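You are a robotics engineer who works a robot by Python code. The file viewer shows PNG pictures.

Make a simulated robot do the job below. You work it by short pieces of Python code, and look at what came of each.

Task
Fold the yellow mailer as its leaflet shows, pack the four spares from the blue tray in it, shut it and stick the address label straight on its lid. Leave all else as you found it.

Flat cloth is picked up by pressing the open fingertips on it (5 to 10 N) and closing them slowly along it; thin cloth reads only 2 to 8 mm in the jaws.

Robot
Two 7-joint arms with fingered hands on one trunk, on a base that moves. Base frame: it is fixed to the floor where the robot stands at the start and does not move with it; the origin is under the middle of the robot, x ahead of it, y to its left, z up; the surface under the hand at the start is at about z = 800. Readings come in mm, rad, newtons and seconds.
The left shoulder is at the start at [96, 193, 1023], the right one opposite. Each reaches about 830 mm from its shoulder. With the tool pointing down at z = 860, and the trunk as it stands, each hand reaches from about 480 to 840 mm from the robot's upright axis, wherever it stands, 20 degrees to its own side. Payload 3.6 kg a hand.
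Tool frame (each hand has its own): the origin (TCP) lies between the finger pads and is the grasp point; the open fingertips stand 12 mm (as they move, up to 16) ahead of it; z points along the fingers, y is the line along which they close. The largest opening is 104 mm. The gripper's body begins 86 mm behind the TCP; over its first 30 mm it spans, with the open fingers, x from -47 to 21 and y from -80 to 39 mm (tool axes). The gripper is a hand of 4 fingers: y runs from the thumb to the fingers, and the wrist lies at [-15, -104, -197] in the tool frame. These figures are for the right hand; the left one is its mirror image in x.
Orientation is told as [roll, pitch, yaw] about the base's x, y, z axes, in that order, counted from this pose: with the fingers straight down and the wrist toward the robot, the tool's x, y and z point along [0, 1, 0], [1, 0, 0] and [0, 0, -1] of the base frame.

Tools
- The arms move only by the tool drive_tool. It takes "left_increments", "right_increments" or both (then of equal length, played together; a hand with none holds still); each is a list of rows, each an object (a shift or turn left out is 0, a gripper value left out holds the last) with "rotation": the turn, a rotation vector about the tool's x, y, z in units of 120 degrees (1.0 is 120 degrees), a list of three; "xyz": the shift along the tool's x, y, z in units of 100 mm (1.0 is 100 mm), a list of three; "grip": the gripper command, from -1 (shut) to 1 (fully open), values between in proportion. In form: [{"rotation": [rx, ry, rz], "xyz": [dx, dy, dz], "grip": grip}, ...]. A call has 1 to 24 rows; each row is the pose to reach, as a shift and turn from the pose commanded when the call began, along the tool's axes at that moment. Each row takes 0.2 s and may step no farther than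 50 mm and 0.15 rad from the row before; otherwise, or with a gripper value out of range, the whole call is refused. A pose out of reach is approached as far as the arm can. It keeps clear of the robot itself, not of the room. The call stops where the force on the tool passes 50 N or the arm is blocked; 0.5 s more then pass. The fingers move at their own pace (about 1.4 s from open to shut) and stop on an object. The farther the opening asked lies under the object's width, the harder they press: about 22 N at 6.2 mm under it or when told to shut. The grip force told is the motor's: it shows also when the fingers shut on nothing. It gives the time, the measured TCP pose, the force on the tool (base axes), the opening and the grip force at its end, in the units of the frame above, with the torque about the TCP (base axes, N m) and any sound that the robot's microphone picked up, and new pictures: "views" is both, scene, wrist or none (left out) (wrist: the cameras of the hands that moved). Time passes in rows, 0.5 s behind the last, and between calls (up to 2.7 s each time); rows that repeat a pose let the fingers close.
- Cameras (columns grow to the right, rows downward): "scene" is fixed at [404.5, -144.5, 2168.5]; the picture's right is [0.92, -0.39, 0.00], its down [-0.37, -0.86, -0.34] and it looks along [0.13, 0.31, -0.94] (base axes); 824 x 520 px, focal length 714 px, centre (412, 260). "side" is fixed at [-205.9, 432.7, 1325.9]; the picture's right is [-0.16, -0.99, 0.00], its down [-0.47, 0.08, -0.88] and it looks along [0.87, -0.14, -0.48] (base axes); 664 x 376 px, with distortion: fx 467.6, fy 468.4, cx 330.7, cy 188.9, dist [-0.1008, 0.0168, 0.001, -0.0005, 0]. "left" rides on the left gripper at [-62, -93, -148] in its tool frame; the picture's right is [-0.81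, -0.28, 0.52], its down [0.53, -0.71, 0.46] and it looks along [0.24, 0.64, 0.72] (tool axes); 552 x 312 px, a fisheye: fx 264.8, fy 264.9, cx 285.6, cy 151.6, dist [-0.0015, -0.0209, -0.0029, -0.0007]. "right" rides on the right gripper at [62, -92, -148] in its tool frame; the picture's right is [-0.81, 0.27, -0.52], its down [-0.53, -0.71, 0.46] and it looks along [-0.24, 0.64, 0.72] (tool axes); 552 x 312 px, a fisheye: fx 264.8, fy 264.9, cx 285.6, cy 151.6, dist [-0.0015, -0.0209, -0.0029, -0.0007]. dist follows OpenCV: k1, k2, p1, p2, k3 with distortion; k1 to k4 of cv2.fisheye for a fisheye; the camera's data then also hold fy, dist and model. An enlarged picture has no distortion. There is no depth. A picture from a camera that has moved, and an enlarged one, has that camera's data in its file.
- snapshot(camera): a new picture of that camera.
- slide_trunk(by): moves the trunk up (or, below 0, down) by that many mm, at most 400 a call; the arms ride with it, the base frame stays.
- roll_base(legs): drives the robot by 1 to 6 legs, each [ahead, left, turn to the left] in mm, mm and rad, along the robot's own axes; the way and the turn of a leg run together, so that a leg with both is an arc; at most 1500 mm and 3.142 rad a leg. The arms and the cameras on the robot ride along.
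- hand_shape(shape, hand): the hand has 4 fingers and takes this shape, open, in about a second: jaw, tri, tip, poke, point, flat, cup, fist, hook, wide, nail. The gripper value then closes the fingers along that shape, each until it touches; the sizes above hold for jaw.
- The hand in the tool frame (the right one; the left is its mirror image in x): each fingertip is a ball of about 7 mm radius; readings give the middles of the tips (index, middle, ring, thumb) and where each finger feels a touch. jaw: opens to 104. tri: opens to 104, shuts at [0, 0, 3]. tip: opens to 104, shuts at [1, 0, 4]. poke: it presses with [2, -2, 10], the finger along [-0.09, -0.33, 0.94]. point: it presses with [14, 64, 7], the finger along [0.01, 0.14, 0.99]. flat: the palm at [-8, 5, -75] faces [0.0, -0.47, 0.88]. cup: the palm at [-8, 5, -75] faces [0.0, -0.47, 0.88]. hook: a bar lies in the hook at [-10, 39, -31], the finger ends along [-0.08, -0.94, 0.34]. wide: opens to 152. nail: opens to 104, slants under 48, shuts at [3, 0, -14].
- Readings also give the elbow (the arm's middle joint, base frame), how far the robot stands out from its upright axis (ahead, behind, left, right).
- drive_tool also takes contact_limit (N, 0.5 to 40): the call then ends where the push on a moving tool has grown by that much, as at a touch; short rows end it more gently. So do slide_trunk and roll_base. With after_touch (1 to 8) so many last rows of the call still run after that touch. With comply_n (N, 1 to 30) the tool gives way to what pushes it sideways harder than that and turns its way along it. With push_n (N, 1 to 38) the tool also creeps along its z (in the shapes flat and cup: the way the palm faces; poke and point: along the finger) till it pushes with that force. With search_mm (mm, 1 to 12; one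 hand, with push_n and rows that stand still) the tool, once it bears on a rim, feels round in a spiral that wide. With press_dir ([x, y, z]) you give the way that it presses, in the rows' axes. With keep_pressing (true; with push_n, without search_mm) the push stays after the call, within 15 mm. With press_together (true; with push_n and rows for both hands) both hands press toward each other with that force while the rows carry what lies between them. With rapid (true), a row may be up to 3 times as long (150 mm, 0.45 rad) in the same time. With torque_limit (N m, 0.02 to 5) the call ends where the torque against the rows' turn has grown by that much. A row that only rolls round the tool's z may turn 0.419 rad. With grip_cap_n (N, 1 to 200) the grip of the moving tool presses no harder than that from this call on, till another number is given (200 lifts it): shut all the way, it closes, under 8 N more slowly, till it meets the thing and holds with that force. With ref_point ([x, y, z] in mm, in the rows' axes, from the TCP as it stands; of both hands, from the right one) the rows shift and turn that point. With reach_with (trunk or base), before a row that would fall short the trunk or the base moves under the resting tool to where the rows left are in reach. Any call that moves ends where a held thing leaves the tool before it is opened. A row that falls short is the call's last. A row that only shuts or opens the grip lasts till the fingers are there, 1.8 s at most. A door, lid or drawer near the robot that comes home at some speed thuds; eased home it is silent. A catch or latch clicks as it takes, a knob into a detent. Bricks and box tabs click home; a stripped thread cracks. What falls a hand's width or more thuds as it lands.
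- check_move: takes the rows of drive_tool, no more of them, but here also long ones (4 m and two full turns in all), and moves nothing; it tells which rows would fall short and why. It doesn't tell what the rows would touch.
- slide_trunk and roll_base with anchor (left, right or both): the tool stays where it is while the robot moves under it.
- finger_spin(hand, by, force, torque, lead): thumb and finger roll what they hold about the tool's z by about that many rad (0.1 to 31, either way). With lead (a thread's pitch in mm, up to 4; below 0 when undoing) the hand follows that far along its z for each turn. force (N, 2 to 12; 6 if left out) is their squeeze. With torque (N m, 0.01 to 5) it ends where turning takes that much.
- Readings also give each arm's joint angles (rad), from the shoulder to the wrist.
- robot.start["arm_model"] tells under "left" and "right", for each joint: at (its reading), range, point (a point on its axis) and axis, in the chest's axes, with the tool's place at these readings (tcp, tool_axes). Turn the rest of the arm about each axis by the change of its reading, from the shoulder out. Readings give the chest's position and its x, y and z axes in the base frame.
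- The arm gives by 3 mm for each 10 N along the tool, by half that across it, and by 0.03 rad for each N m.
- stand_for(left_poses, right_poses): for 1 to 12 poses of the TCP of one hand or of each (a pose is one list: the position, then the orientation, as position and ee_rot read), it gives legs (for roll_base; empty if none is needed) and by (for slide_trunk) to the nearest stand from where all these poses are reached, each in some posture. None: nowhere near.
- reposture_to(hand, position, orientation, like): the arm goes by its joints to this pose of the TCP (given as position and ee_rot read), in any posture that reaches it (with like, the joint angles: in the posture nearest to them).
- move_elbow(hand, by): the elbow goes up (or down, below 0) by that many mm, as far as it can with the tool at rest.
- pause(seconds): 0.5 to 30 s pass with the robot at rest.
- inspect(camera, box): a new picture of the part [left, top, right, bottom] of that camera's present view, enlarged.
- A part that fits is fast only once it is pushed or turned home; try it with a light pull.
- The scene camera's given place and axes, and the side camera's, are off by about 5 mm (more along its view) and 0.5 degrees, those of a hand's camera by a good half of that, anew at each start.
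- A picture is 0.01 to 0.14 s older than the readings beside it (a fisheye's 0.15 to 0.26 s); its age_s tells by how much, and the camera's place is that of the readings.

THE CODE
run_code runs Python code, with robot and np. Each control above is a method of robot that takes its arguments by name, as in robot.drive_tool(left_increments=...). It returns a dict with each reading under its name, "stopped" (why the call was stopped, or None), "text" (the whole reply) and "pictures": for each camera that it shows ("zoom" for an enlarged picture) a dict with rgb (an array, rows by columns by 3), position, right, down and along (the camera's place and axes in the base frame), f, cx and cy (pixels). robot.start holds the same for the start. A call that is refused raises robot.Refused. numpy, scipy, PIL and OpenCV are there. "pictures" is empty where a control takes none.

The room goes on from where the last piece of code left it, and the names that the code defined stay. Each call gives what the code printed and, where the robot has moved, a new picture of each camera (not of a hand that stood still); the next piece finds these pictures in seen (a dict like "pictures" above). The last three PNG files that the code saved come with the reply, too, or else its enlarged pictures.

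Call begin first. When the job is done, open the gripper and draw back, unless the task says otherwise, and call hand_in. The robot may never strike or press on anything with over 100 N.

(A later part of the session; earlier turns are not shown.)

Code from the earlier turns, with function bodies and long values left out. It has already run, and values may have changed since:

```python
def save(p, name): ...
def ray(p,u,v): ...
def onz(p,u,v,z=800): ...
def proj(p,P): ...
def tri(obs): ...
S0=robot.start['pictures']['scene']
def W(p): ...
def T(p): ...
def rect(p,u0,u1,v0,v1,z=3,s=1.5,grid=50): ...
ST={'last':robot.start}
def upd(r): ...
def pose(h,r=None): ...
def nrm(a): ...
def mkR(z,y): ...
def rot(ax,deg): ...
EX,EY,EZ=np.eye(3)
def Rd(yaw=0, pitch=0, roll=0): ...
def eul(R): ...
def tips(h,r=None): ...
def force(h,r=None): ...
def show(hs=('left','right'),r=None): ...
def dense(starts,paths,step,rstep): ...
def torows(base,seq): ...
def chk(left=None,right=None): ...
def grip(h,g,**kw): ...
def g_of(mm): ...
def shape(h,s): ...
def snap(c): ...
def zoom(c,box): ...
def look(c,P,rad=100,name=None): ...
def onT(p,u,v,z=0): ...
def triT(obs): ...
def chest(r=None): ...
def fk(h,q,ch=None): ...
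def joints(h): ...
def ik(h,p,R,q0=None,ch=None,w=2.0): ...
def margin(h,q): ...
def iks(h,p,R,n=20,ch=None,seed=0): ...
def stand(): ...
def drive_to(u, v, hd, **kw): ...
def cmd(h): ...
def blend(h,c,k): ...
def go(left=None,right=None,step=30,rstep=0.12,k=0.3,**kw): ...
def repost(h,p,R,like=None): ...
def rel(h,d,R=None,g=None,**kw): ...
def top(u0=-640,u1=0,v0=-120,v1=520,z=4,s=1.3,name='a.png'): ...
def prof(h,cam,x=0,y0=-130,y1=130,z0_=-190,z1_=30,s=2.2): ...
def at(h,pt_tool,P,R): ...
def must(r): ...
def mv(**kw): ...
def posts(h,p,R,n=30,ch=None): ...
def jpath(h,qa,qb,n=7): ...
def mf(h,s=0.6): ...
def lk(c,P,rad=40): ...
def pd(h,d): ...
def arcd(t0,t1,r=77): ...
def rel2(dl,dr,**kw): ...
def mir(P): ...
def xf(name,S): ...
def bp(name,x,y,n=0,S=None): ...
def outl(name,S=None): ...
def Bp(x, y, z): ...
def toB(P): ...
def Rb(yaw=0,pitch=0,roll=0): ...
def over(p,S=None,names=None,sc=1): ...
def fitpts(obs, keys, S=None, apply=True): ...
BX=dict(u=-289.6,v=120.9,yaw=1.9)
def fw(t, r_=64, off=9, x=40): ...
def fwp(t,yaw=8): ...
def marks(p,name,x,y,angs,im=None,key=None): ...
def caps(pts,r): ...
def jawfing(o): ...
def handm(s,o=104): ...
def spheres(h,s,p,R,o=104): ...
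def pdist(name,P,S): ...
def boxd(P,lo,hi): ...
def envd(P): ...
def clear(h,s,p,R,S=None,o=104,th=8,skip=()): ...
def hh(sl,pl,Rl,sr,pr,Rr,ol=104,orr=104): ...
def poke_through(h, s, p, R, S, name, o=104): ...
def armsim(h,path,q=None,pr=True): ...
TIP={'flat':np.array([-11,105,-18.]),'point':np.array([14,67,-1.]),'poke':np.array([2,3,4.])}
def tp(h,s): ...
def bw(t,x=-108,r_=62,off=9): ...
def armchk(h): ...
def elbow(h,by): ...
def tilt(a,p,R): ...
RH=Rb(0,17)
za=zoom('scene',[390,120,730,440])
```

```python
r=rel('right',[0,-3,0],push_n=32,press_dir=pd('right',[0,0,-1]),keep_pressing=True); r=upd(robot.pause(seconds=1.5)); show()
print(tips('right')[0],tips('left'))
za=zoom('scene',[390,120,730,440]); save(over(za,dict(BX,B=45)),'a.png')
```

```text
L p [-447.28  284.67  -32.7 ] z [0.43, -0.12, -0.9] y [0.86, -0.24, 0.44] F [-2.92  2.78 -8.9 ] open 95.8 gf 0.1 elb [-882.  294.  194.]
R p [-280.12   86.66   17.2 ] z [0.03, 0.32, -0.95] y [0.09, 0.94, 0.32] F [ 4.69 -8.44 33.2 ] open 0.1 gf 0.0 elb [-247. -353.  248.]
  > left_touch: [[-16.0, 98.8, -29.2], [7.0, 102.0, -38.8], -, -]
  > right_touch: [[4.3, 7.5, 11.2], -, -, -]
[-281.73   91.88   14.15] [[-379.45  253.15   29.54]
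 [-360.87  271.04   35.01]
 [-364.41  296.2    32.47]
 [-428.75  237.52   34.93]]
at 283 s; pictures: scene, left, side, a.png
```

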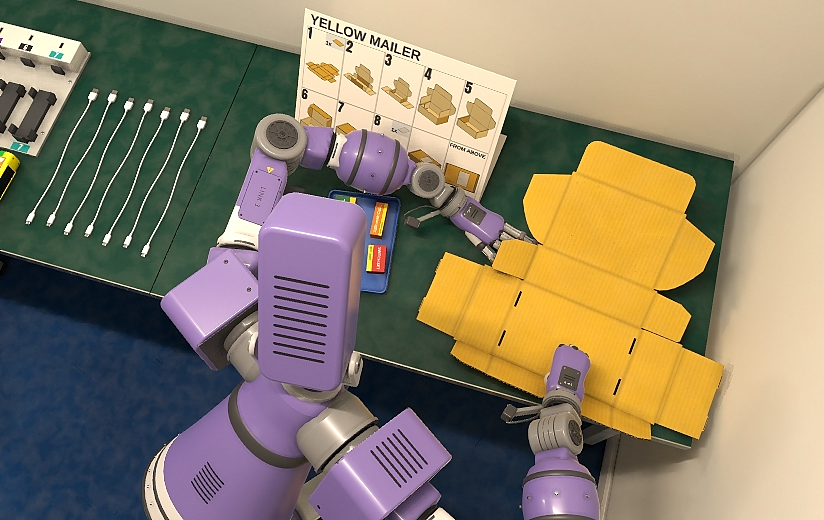

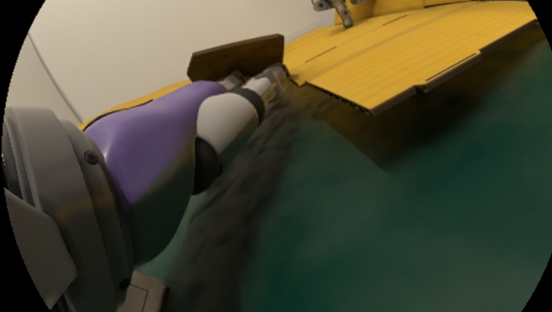

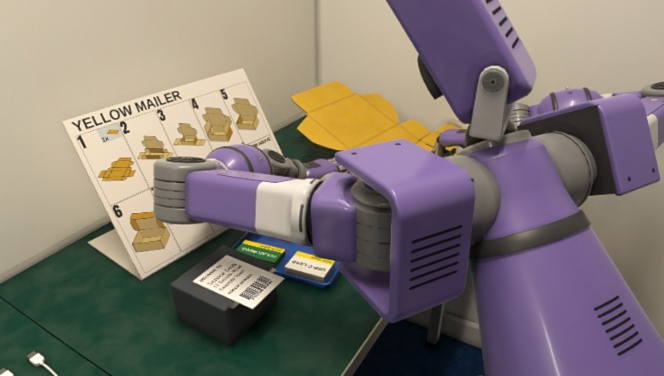

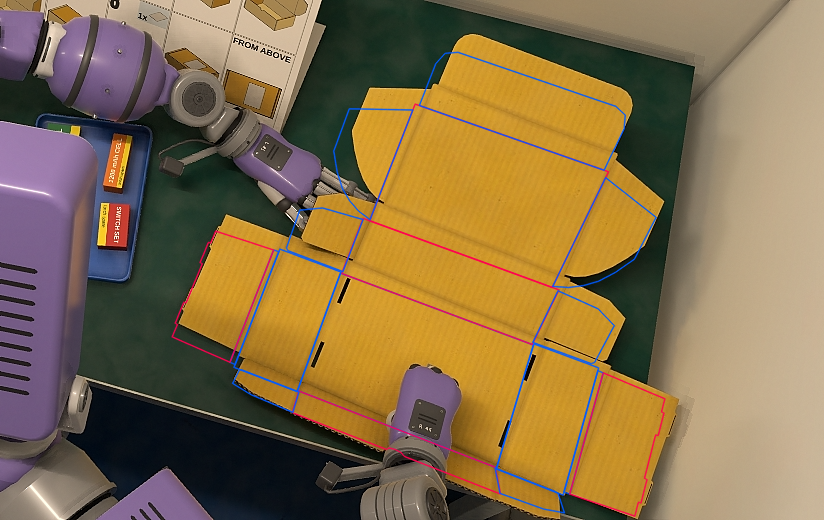

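```python
zl=seen['left']; zr=snap('right'); zs=seen['side']
obs=[(za,'base',-117.4,42.2,344,291),(za,'base',-117.4,-42.2,318,355),(za,'base',117.4,42.2,529,368),(za,'base',117.4,-42.2,504,433),
(za,'iL',-286,73.3,226,214),(za,'iL',-286,-73.3,179,324),(za,'iR',286,73.3,678,397),(za,'dL',-182,281.5,371,88),(za,'dR',182,281.5,663,201),
(za,'lid',-113.3,313,433,84),(za,'lid',113.3,313,615,154),(za,'eBL',-196,85.5,305,242),(za,'eBR',196.3,139.5,625,318),(za,'B',121.5,158,573,277),
(zr,'base',-117.4,42.2,197,71),(zr,'base',-117.4,-42.2,142,117),(zr,'base',117.4,-42.2,379,268),(zl,'iL',-286,73.3,371,110),(zl,'eBL',-196,85.5,282,34),(zs,'dL',-182,281.5,295,134),(zs,'lid',-113.3,313,301,117)]
S=fitpts(obs,['u','v','z','yaw','rx','ry','B','lid','oL','oR','eBL','eBR'],dict(BX,rx=8,z=12,B=15,eBL=30),apply=False)
print(outl('base',S)); print(pdist('B',tips('left'),S)[1], pdist('base',tips('right'),S)[1][0], outl('iR',S)[:,0].max())
save(over(zoom('right',[100,0,300,130]),S),'a.png'); save(over(zoom('left',[150,0,420,150]),S),'b.png'); save(over(zoom('side',[270,70,490,180]),S),'c.png')
```

```text
{'u': -267.7, 'v': 129.8, 'z': 9.0, 'yaw': -7.8, 'rx': 10.2, 'ry': -0.5, 'B': 17.4, 'lid': -9.0, 'oL': 2.3, 'oR': 2.3, 'eBL': 31.3, 'eBR': 1.6} res mm [-0.6 -1.7 -1.1 -1.7 -0.5 -2.4 -1.  -0.8 -0.3 -0.9 -0.4 -2.2  0.3  1.7 -2.9  0.7 -3.3 -0.4 -1.2  1.2 -1.5  0.3 -3.  -3.1  0.6 -0.6 -3.6  1.6  5.5  5.2  5.5
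  5.5  4.2  0.6 -0.9  0.8 -1.7 -2.2 -1.5 -4.5  6.2  2.8]
[[-400.09   69.65   -6.09]
 [-156.44   35.81   -3.87]
 [-135.3   189.87   24.11]
 [-378.95  223.71   21.89]]
[[-127.47  108.34   -6.69]
 [-111.48  128.78  -11.37]
 [-118.48  149.27  -24.9 ]
 [-174.1    91.32    8.78]] [ -8.64 -37.9   12.12] 25.674792010839553
at 283 s; pictures: a.png, b.png, c.png
```

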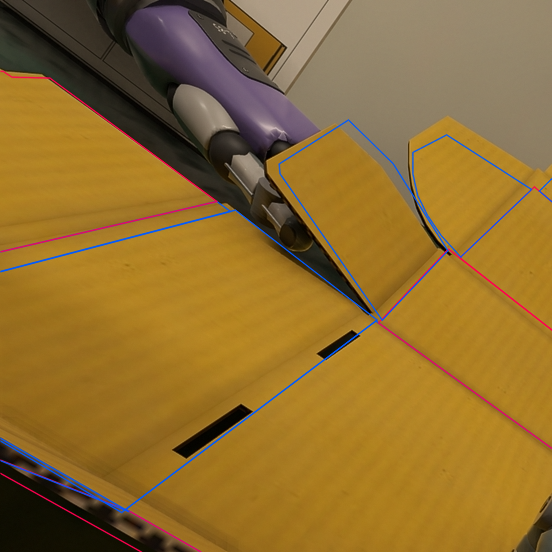

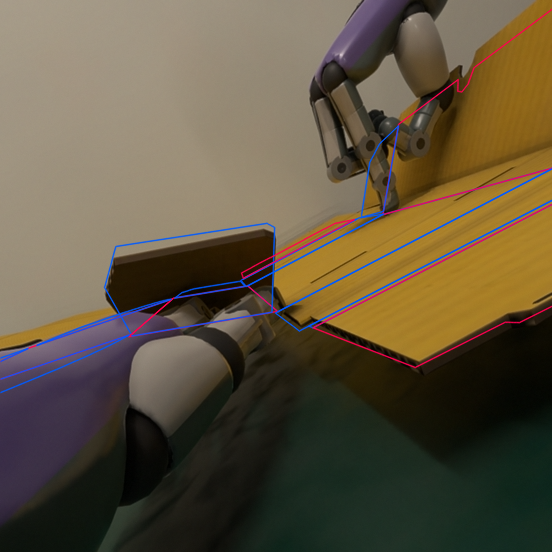

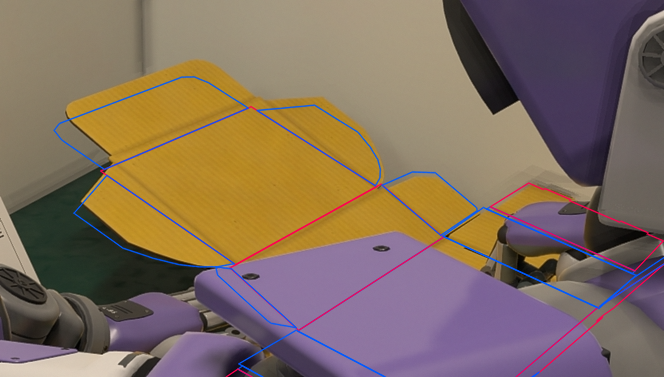

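```python
r=rel('left',[10,15,4],step=2,contact_limit=10); show(); armchk('left')
r=upd(robot.pause(seconds=1)); show(); print(tips('right')[0],tips('left'))
za=zoom('scene',[390,120,730,440]); save(over(za,dict(BX,u=-268,v=127,yaw=-7.5,B=40)),'a.png')
```

```text
L p [-436.44  299.06  -28.4 ] z [0.43, -0.12, -0.9] y [0.86, -0.24, 0.44] F [-0.41  1.6  -7.9 ] open 0.2 gf 0.0 elb [-875.  294.  170.]
R p [-279.43   87.09   18.7 ] z [0.03, 0.32, -0.95] y [0.09, 0.94, 0.32] F [ 5.02 -5.2  31.7 ] open 0.1 gf 0.2 elb [-243. -351.  249.]
  > left_touch: [[-15.1, 101.6, -33.4], -, -, [-49.2, 62.5, -47.6]]
  > right_touch: [[4.2, 9.0, 10.6], -, -, -]
  arm left [ 2.06  0.74 -1.7   1.57  2.42 -0.46 -1.12] elb [-879.  291.  173.] {'table': 47, 'tray': 22, 'leaflet': 0, 'printer': 31}
L p [-436.27  300.75  -27.9 ] z [0.42, -0.12, -0.9] y [0.87, -0.24, 0.44] F [ 0.6   2.43 -7.4 ] open 0.2 gf 0.1 elb [-875.  294.  170.]
R p [-279.25   87.5    15.2 ] z [0.03, 0.32, -0.95] y [0.09, 0.94, 0.32] F [ 4.48 -2.8  29.3 ] open 0.1 gf 0.1 elb [-244. -352.  248.]
  > left_touch: [[-15.5, 99.0, -29.9], -, -, [-48.9, 62.6, -48.1]]
  > right_touch: [[3.4, 8.8, 10.9], -, -, -]
[-280.91   93.29   12.67] [[-366.61  269.92   35.9 ]
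 [-349.38  286.77   36.05]
 [-353.23  312.5    37.01]
 [-417.17  254.01   39.18]]
at 286 s; pictures: scene, left, side, a.png
```

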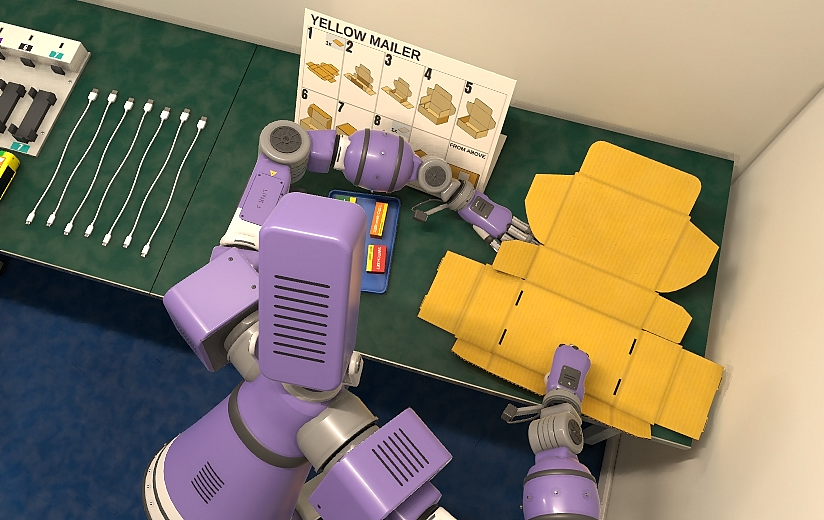

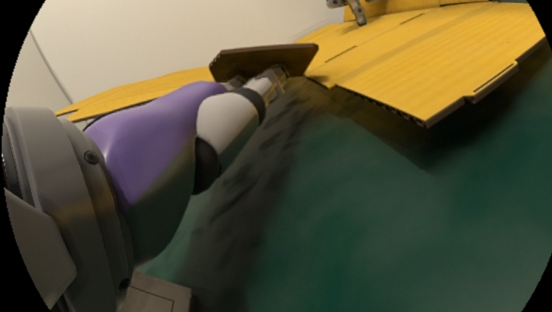

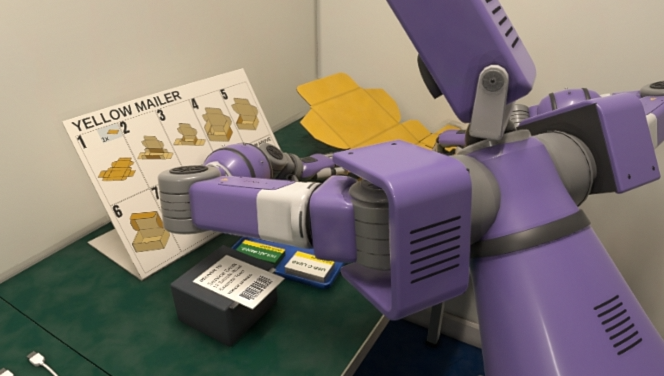

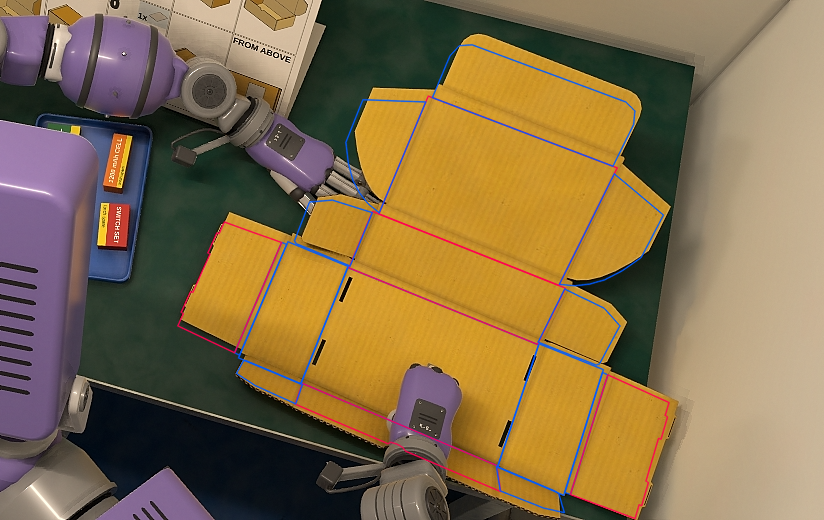

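```python
BX.update(u=-268,v=128,yaw=-8,B=33)
fi=np.array(ST['last']['left_fingertips'][0]); print(fi,toB(tips('left')[0]))
def bwp(t,x=-113,r_=60,off=10,yaw=-106,pit=27,f=None):
    R=Rd(yaw,pit); return (at('left',fi if f is None else f,bw(t,x,r_,off),R),R)
print(bwp(42)[0],cmd('left')[0])
for t,yw,pt in ((48,-106,25),(56,-106,24),(65,-107,22),(75,-109,21)):
    r=go(left=bwp(t,yaw=yw,pit=pt),step=3,contact_limit=8); print(t,r['stopped'],force('left'),force('right'),toB(tips('left')[0]),tips('right')[0][2],r.get('left_touch')); armchk('left')
    if r['stopped']: break
za=zoom('scene',[390,120,730,440]); save(over(za,dict(BX,B=t)),'a.png')
```

```text
[-11.4  95.7 -24.2] [-117.4   126.81   35.9 ]
[-430.03  304.17  -30.29] [-435.93  299.78  -26.95]
48 None [-2.56  2.82 -6.9 ] [ 4.84 -1.98 30.3 ] [-115.05  124.82   38.83] 12.26942700567992 [[-17.0, 99.0, -30.9], None, None, [-50.1, 62.2, -48.2]]
  arm left [ 2.09  0.73 -1.72  1.55  2.41 -0.48 -1.08] elb [-874.  292.  180.] {'table': 56, 'tray': 31, 'leaflet': 0, 'printer': 38}
56 None [ 0.07  2.77 -4.1 ] [ 3.1  -0.95 29.7 ] [-112.31  121.99   51.55] 8.312334927690749 [[-16.5, 102.2, -35.9], None, None, [-51.1, 61.9, -48.0]]
  arm left [ 2.13  0.73 -1.75  1.59  2.38 -0.46 -1.02] elb [-875.  293.  190.] {'table': 67, 'tray': 41, 'leaflet': 12, 'printer': 48}
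65 None [ 0.6   4.49 -2.3 ] [ 2.35  2.82 31.9 ] [-112.74  112.42   54.65] 8.999447489195106 [[-17.1, 97.5, -32.7], None, None, [-47.0, 64.1, -47.4]]
  arm left [ 2.2   0.73 -1.79  1.61  2.35 -0.48 -0.96] elb [-874.  294.  204.] {'tray': 56, 'leaflet': 23, 'printer': 62}
75 None [-0.29  4.15 -2.  ] [ 4.22  4.48 31.5 ] [-113.25  104.81   58.82] 8.288106869203535 [[-16.9, 96.7, -28.4], None, None, [-48.9, 62.8, -47.9]]
  arm left [ 2.22  0.72 -1.79  1.62  2.34 -0.51 -0.95] elb [-871.  296.  209.] {'tray': 64, 'leaflet': 27, 'printer': 66}
at 292 s; pictures: scene, right, left, side, a.png
```

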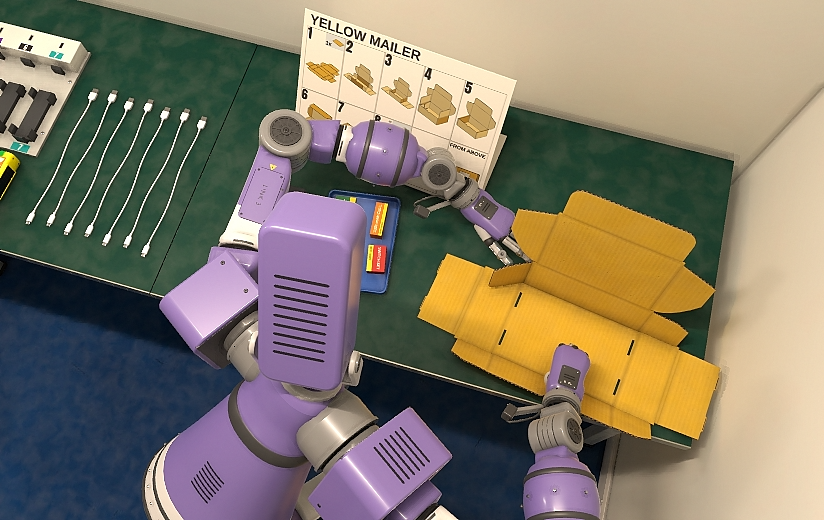

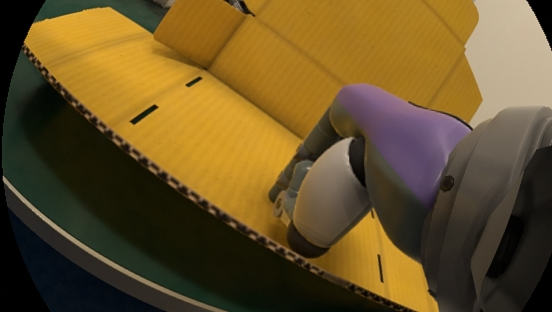

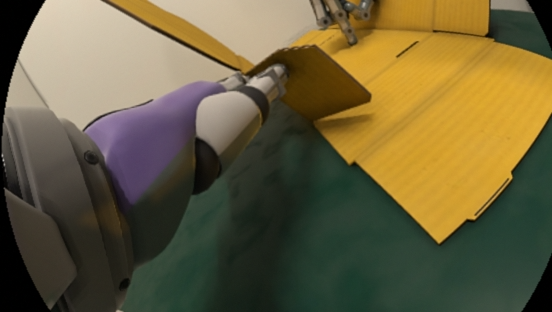

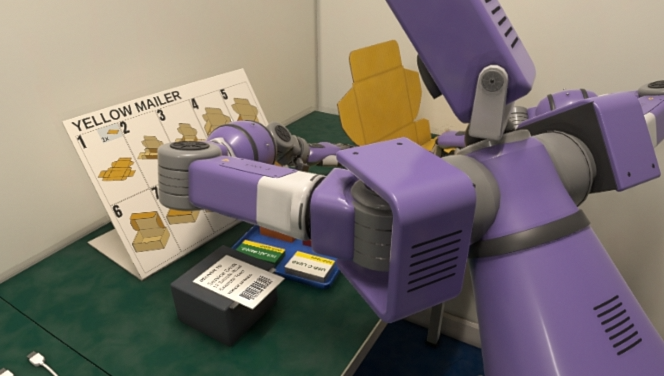

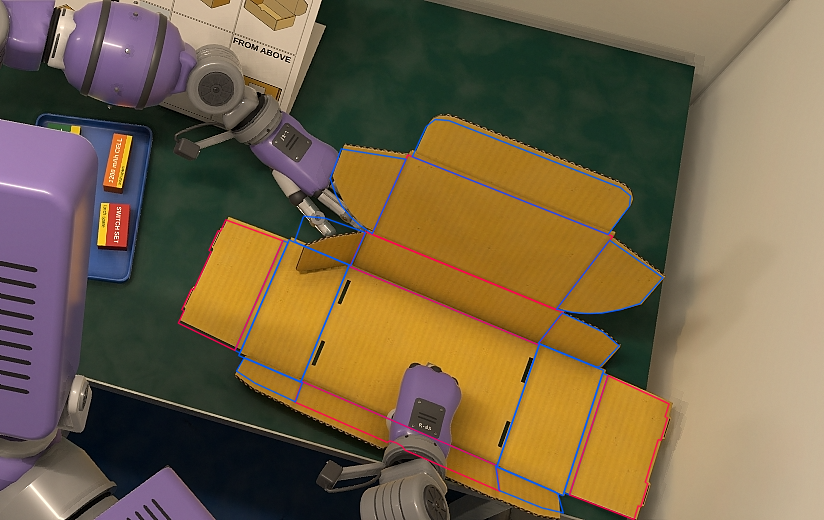

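```python
r=go(left=bwp(88,yaw=-112,pit=20),step=3,contact_limit=8); print(r['stopped'],mf('left'),toB(tips('left')[0])); armchk('left')
mv(left=[bwp(70,yaw=-108,pit=20),bwp(55,x=-118,yaw=-104,pit=18)],step=4); show('left'); armchk('left')
mv(left=bwp(55,x=-215,yaw=-98,pit=12),step=10,contact_limit=5); armchk('left')
za=zoom('scene',[390,120,730,440]); save(over(za,dict(BX,B=55)),'a.png')
```

```text
None [0.19 3.25 0.1 ] [-112.     90.91   65.45]
  arm left [ 2.22  0.71 -1.77  1.61  2.35 -0.57 -0.96] elb [-866.  296.  211.] {'leaflet': 32, 'printer': 68}
L p [-445.87  295.12   -7.8 ] z [0.3, -0.08, -0.95] y [0.92, -0.23, 0.32] F [-0.86  0.59 -0.3 ] open 96.2 gf 0.1 elb [-872.  298.  225.]
  > left_touch: [-, -, -, [-48.9, 63.3, -48.4]]
  > right_touch: [[4.9, 5.1, 11.3], -, -, -]
  arm left [ 2.29  0.72 -1.9   1.64  2.3  -0.44 -0.83] elb [-871.  296.  226.] {'tray': 65, 'leaflet': 30}
  arm left [ 2.57  0.99 -2.16  1.93  2.12 -0.43 -0.6 ] elb [-959.  274.  266.] {'leaflet': 65, 'printer': 69}
at 301 s; pictures: scene, left, side, a.png
```

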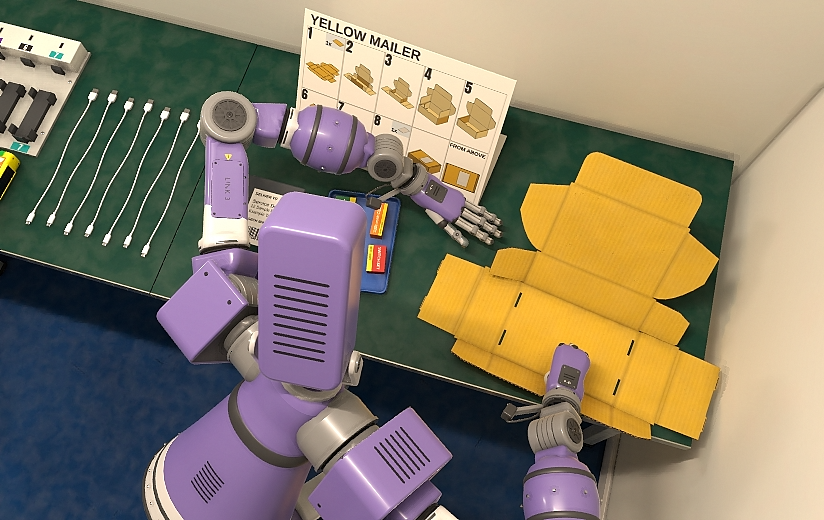

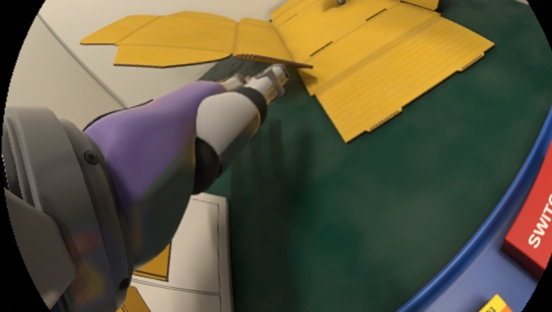

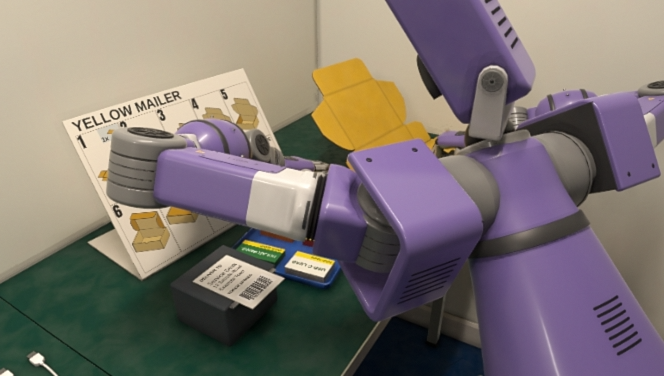

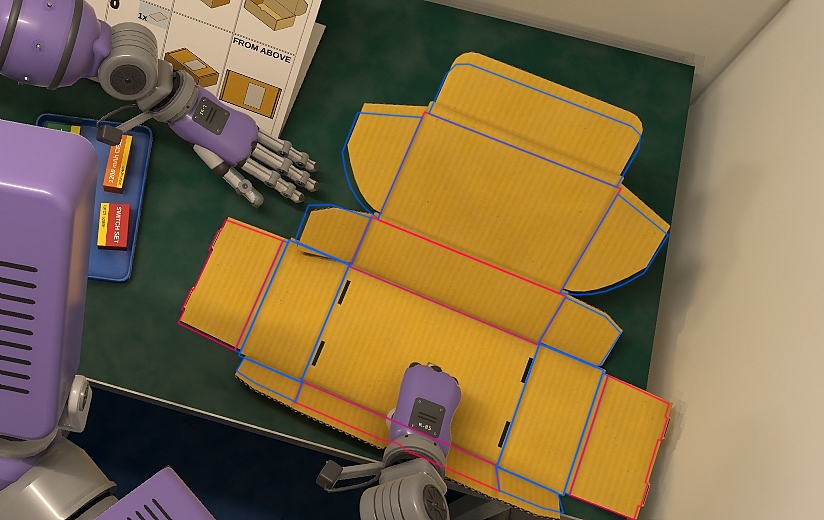

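```python
obs=[(za,'base',-117.4,42.2,344,292),(za,'base',-117.4,-42.2,319,353),(za,'base',117.4,42.2,527,370),(za,'base',117.4,-42.2,504,433),(za,'iL',-286,73.3,228,217),(za,'iL',-286,-73.3,179,322),(za,'iR',286,73.3,671,402),(za,'B',121.5,158,567,295),(za,'B',-121.5,158,371,214),(za,'lid',-113.3,313,428,103),(za,'lid',113.3,313,621,179),(za,'eBL',-196,85.5,303,253),(za,'eFL',-196.3,-139.5,235,385)]
fitpts(obs,['u','v','yaw','B','lid','eBL','F'])
d=np.abs(seen['scene']['rgb'].astype(int)-S0['rgb'].astype(int))[10:70,300:520].mean(); print('leaflet diff',d)
rel('right',[0,0,90]); shape('right','jaw'); grip('right',g_of(50))
Rg=Rb(0,90-BX['F']); pg=bp('F',22,-79-48,-1.5)
mv(right=[(Bp(15,-110,140),Rb(0,25)),(pg-Rg[:,2]*65,Rg)]); mv(right=(pg,Rg),step=12,contact_limit=5); r=grip('right',-1); show('right')
def movebox(h,u,v,yaw,dz=1.5,n=8):
    p,R=cmd(h); pb=toB(p); path=[]
    for t in np.linspace(0,1,n+1)[1:]:
        uu,vv,yy=[BX[k]+(x-BX[k])*t for k,x in (('u',u),('v',v),('yaw',yaw))]
        path.append((np.array([uu,vv,dz*(t<1)])+rot(EZ,yy)@pb,rot(EZ,yy-BX['yaw'])@R))
    r=go(**{h:path},step=6,contact_limit=8); BX.update(u=u,v=v,yaw=yaw); return r
r=movebox('right',-290,110,9); show('right')
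r=grip('right',g_of(45)); p,R=cmd('right'); mv(right=(p-R[:,2]*55,R),step=12)
za=zoom('scene',[390,120,730,440]); save(over(za),'a.png')
```

```text
{'u': -265.7, 'v': 130.3, 'yaw': -8.0, 'B': 52.4, 'lid': -3.5, 'eBL': 29.3, 'F': 37.8} res mm [ 0.   0.3 -0.4  0.8 -0.2 -1.5  0.5  0.2 -0.5  1.4  1.6 -0.9 -0.3  0.2  1.6 -2.4  3.3 -0.2  1.4  0.4  2.3 -0.1 -6.5  2.7 -3.  -1.2]
leaflet diff 1.3062626262626262
R p [-259.59    8.17   29.5 ] z [0.11, 0.77, -0.62] y [0.09, 0.62, 0.78] F [-0.92 -6.3  -0.8 ] open 23.5 gf 4.7 elb [-489. -354.  -66.]
  > right_touch: [[6.3, 5.5, 2.8], -, -, [2.9, -32.1, 12.4]]
R p [-247.39   -3.3    31.7 ] z [-0.12, 0.79, -0.61] y [-0.09, 0.6, 0.79] F [1.8  0.95 3.1 ] open 1.8 gf 18.1 elb [-426. -353.  -54.]
  > right_touch: [[10.5, 0.5, 5.4], [-9.9, -3.2, 2.4], -, [2.1, -3.9, 1.0]]
at 321 s; pictures: scene, right, side, a.png
```

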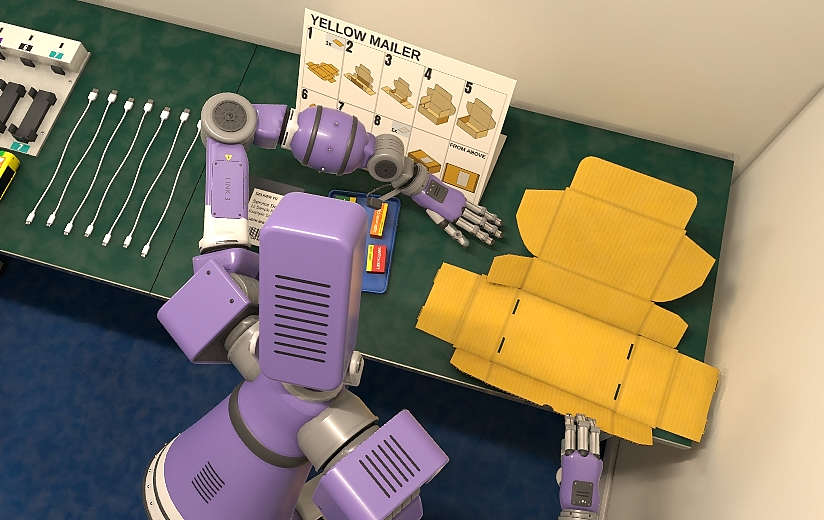

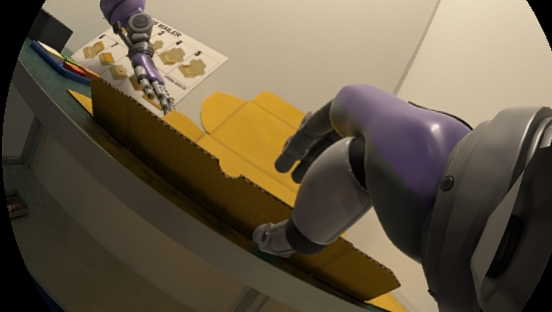

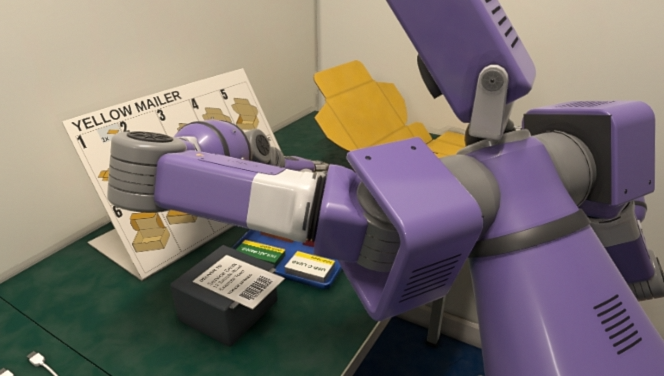

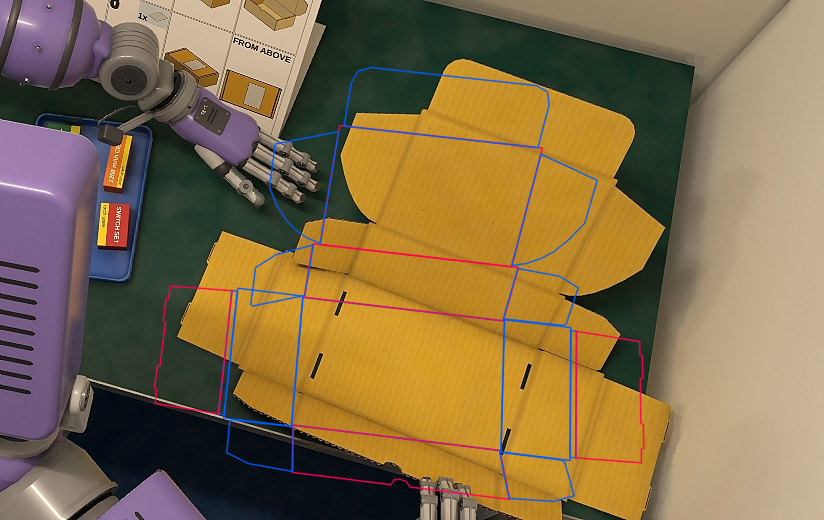

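```python
mv(right=(cmd('right')[0]+[0,-10,70],Rd(0,30)))
za=zoom('scene',[410,240,730,460]); zr=zoom('right',[40,20,300,250])
BX.update(u=-268,v=122,yaw=-6,F=45)
save(over(za),'a.png'); save(over(zr),'b.png')
```

```text
at 322 s; pictures: scene, right, side, a.png, b.png
```

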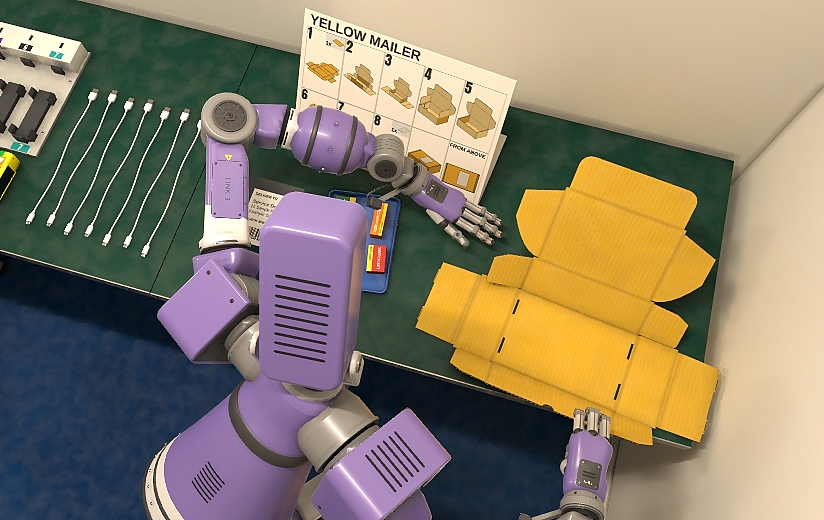

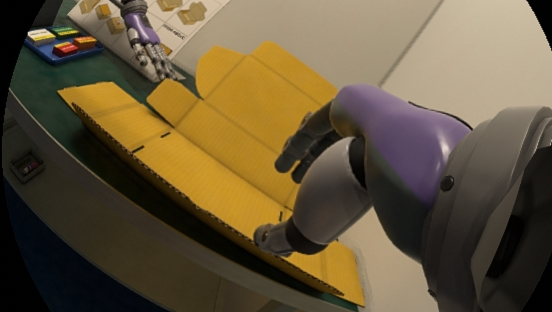

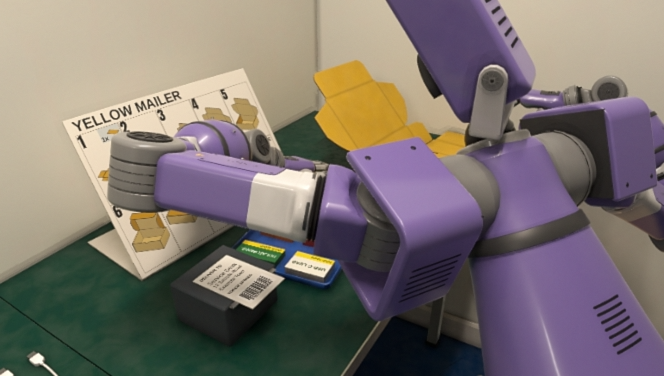

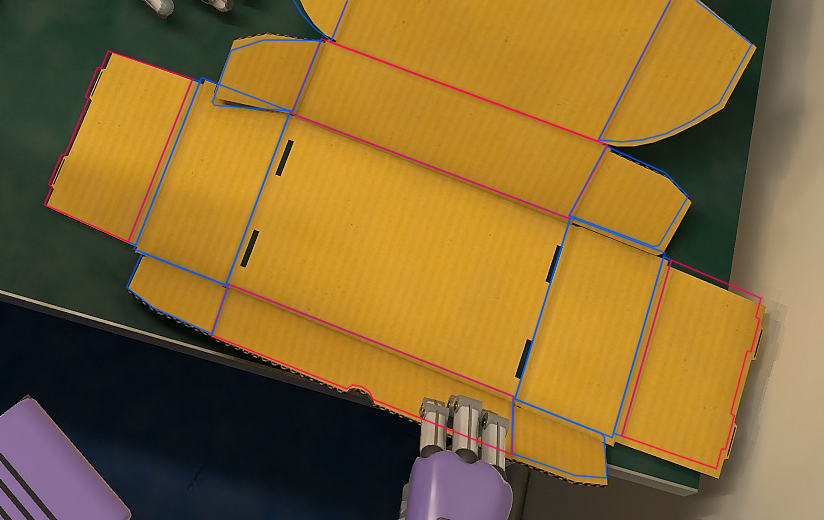

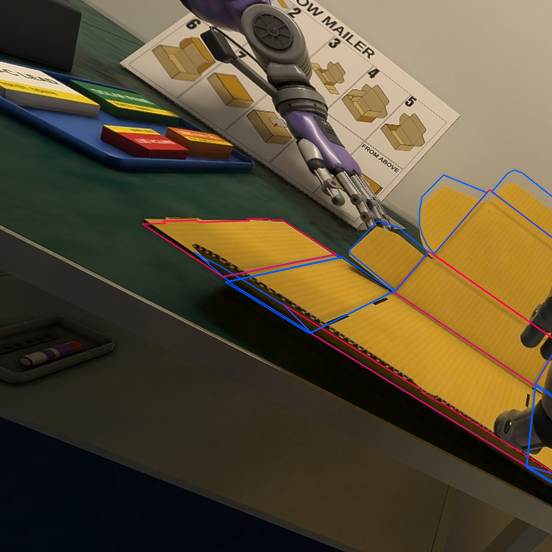

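```python
obs=[(za,'base',-117.4,42.2,285,158),(za,'base',-117.4,-42.2,250,248),(za,'base',117.4,42.2,554,264),(za,'base',117.4,-42.2,523,359),(za,'iL',-286,73.3,108,52),(za,'iL',-286,-73.3,46,205),(za,'iR',286,73.3,765,305),(za,'iR',286,-73.3,719,478),
(za,'eFL',-196.3,-139.5,128,288),(za,'F',-10.5,-158,346,391),(za,'eFR',196.3,-139.5,607,486),(za,'B',-121.5,158,324,39),(za,'B',121.5,158,606,147),(za,'dR',182,281.5,756,46),
(zr,'eFL',-196.3,-139.5,193,245),(zr,'iL',-286,-73.3,145,219),(zr,'base',-117.4,42.2,380,300),(zr,'base',-117.4,-42.2,339,319),(zr,'dL',-182,281.5,440,179),(zr,'base',117.4,42.2,528,400)]
S=fitpts(obs,['u','v','z','rx','yaw','B','lid','F','eFL'],apply=False)
```

```text
{'u': -267.0, 'v': 117.9, 'z': 4.5, 'rx': -2.9, 'yaw': -6.5, 'B': 49.3, 'lid': 2.8, 'F': 41.5, 'eFL': 0.3} res mm [-2.5 -0.5 -1.5 -0.8 -2.5 -1.2 -0.4 -2.   1.1  1.4 -1.4 -0.6 -4.   1.1 -0.9 -2.2 -1.5  0.1  0.3  1.3  0.3 -1.4 -0.3 -0.1  1.7 -0.1 -3.2  1.5  1.1  1.  -3.6
 -1.2  4.2  2.5  3.4  2.   6.2  1.1  4.4 -0. ]
at 322 s; pictures: none, as the robot has not moved
```

```python
BX.update(u=-268,v=118,yaw=-6.5,B=50,lid=0,F=44,eFL=0)
grip('right',g_of(26))
Rg=Rb(0,44); pg=bp('F',24,-79-59,0)
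print(clear('right','jaw',pg,Rg,o=26))
mv(right=[(pg-Rg[:,2]*50+[0,0,25],Rg),(pg-Rg[:,2]*40,Rg)]); mv(right=(pg,Rg),step=8,contact_limit=4); r=grip('right',-1); show('right')
assert r['right_opening']<5
r=movebox('right',-292,108,10); show('right')
za=zoom('scene',[390,120,730,440]); save(over(za),'a.png')
```

```text
R p [-257.35   -5.49   43.3 ] z [0.08, 0.69, -0.72] y [0.08, 0.71, 0.7] F [-1.1  0.4  1.4] open 0.0 gf 21.9 elb [-445. -388.  -41.]
  > right_touch: [[6.0, 0.9, 4.3], [-10.6, 1.2, 3.6], [-27.2, 1.4, 1.0], [0.3, -2.6, 3.5]]
R p [-245.26   -6.86   45.  ] z [-0.11, 0.68, -0.72] y [-0.13, 0.71, 0.69] F [-0.71 -0.71  2.5 ] open 0.0 gf 21.5 elb [-391. -376.  -22.]
  > right_touch: [[5.6, 3.8, 5.6], [-9.8, 1.2, 2.1], [-27.5, -2.9, 0.3], [0.3, 0.6, 2.5]]
at 331 s; pictures: scene, right, side, a.png
```

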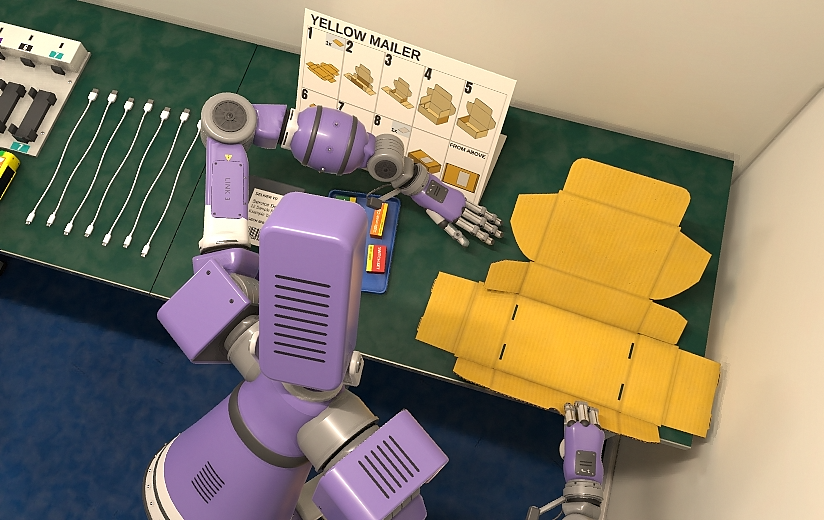

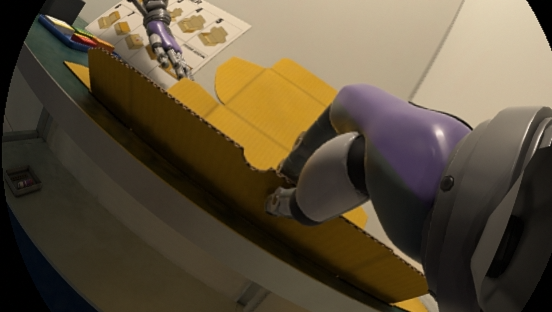

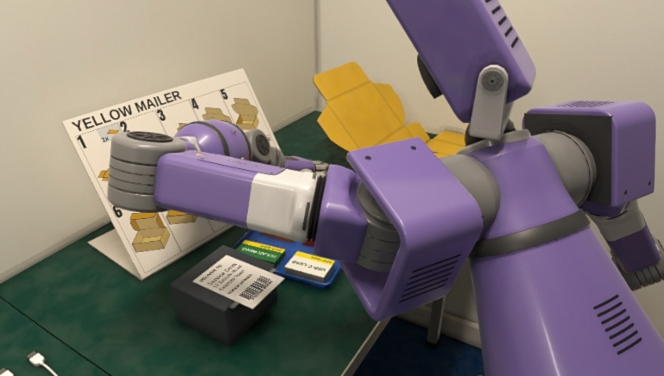

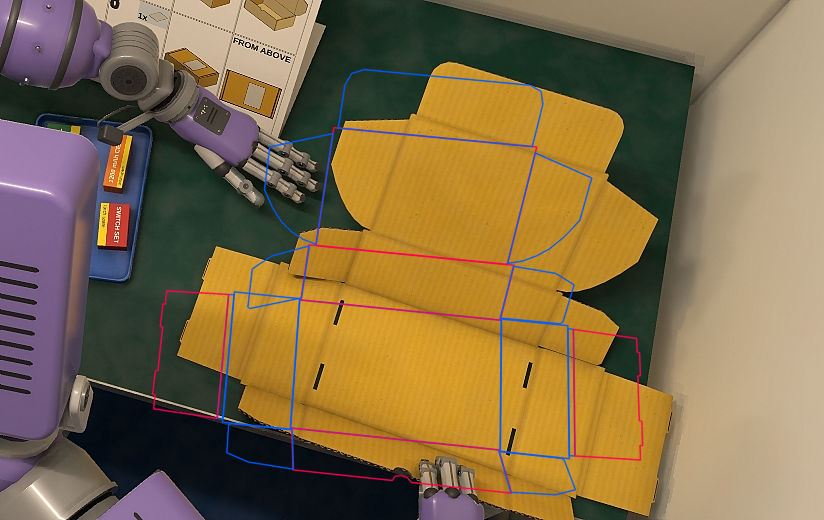

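```python
S=fitpts([(za,'base',-117.4,42.2,339,312),(za,'base',-117.4,-42.2,319,376),(za,'base',117.4,42.2,527,375),(za,'base',117.4,-42.2,511,441),(za,'iL',-286,73.3,216,246),(za,'iL',-286,-73.3,178,355)],['u','v','yaw'])
mv(left=(cmd('left')[0]+[-30,0,70],Rd(-85,10))); shape('left','poke')
RL=Rd(-75,10); tl=tp('left','poke')
P0=Bp(-245,75+17,0); mv(left=(at('left',tl,P0+[0,0,22],RL),RL)); armchk('left')
r=rel('left',[0,0,-20],step=2,contact_limit=2); show('left')
piv=pose('right')[0]*[1,1,0]; p,R=cmd('left'); 
P1=Bp(-245,75+6,0); tz=tips('left')[0]
path=[(p+(piv+rot(EZ,a)@(P1-piv)-tz)*[1,1,0],R) for a in np.linspace(0,12.5,8)]
r=go(left=path,step=4,push_n=3); show()
za=zoom('scene',[390,120,730,440]); save(over(za,dict(BX,u=-292,v=108,yaw=10)),'a.png')
```

```text
{'u': -261.3, 'v': 113.5, 'yaw': -3.2} res mm [ 0.1  0.   0.1  0.3  0.5 -0.6 -0.3  0.3  0.2  0.1 -0.7 -0.3]
  arm left [ 2.48  0.84 -1.91  2.29  0.9  -0.79  1.04] elb [-910.  288.  261.] {}
STOPPED: stopped in row 9 (left hand): the force on the tool changed by as much as was asked; the commanded pose now lies on the row's line, as far along as the tool got
L p [-504.76  221.92   10.9 ] z [0.17, 0.05, -0.98] y [0.95, 0.25, 0.18] F [0. 0. 0.] open 0.0 gf 0.0 elb [-911.  288.  253.]
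  > left_touch: [[-4.5, 4.2, 10.8], -, -, -]
  > right_touch: [[6.7, 4.3, 5.1], [-10.0, 1.0, 4.3], [-26.1, -2.5, -0.2], [0.1, -1.4, 2.8]]
STOPPED: out of reach
L p [-534.57  162.9    10.5 ] z [0.17, 0.04, -0.99] y [0.95, 0.25, 0.17] F [-0.19  3.72  3.4 ] open 0.0 gf 0.0 elb [-916.  293.  238.]
R p [-243.41   -7.54   45.6 ] z [-0.12, 0.69, -0.72] y [-0.12, 0.71, 0.7] F [ 2.4  -1.52  2.4 ] open 0.0 gf 21.9 elb [-390. -374.  -29.]
  > left_touch: [[-5.2, 0.0, 7.6], -, -, -]
  > left hand out of reach, approached as far as the arm can: row 21 (row 21: joint 4 at its end (1 is at the shoulder); short by 2.0 mm and 0.0 rad)
  > right_touch: [[4.7, 2.0, 3.7], [-11.3, 0.6, 3.1], [-26.7, 0.0, -0.5], [-1.1, -0.8, 3.2]]
at 342 s; pictures: scene, left, side, a.png
```

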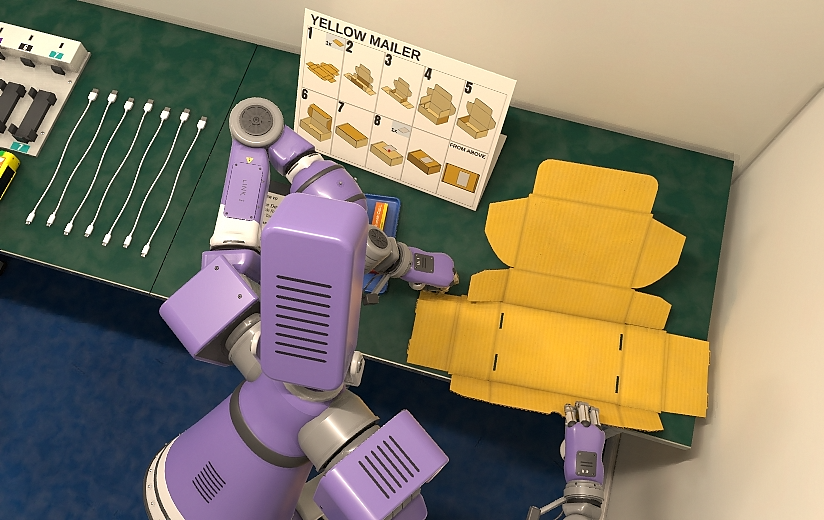

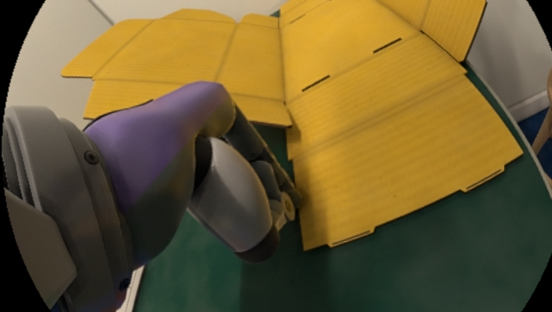

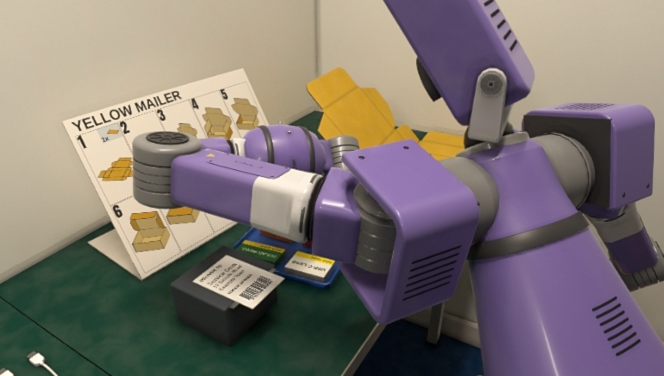

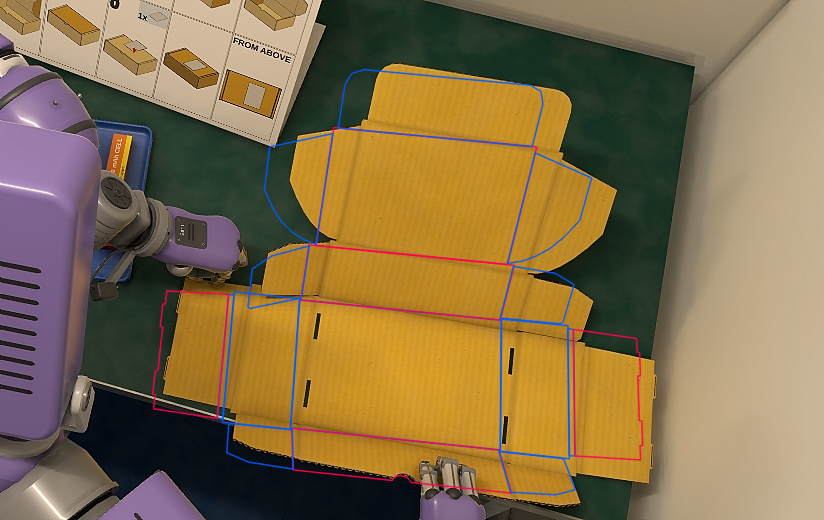

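```python
r=grip('right',g_of(26)); p,R=cmd('right'); mv(right=(p-R[:,2]*42,R),step=12)
rel('left',[0,8,0]); mv(left=(cmd('left')[0]+[-5,45,90],Rd(-80,10)))
S=fitpts([(za,'base',-117.4,42.2,317,326),(za,'base',-117.4,-42.2,307,393),(za,'base',117.4,42.2,511,361),(za,'base',117.4,-42.2,505,430),(za,'iR',286,73.3,654,360),(za,'iL',-286,-73.3,164,394)],['u','v','yaw'])
mv(right=(Bp(10,-120,130),Rb(0,20))); shape('right','poke')
RH=Rb(-3,17)
mv(right=[(at('right',TIP['poke'],Bp(-10,-38,90),RH),RH),(at('right',TIP['poke'],Bp(-10,-38,28),RH),RH)])
r=rel('right',[0,0,-24],step=3,contact_limit=4)
r=rel('right',[0,0,0],push_n=26,press_dir=pd('right',[0,0,-1]),keep_pressing=True); show('right')
shape('left','point'); print(ST['last']['left_fingertips'])
za=zoom('scene',[390,120,730,440]); save(over(za),'a.png')
```

```text
{'u': -276.4, 'v': 107.1, 'yaw': 5.6} res mm [ 0.5  0.2  0.6  0.9 -0.  -0.7  0.  -0.6 -0.5  0.6 -0.6 -0.3]
R p [-281.35   65.4    11.1 ] z [-0.01, 0.3, -0.95] y [-0.04, 0.95, 0.3] F [-0.68 -1.07 10.8 ] open 0.0 gf 0.0 elb [-258. -383.  190.]
  > right_touch: [[4.7, 0.7, 8.2], -, -, -]
[[-13.5, 66.6, -1.6], [9.5, -8.0, -53.6], [24.8, -10.7, -57.0], [-19.1, 34.2, -27.0]]
at 356 s; pictures: scene, right, left, side, a.png
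```

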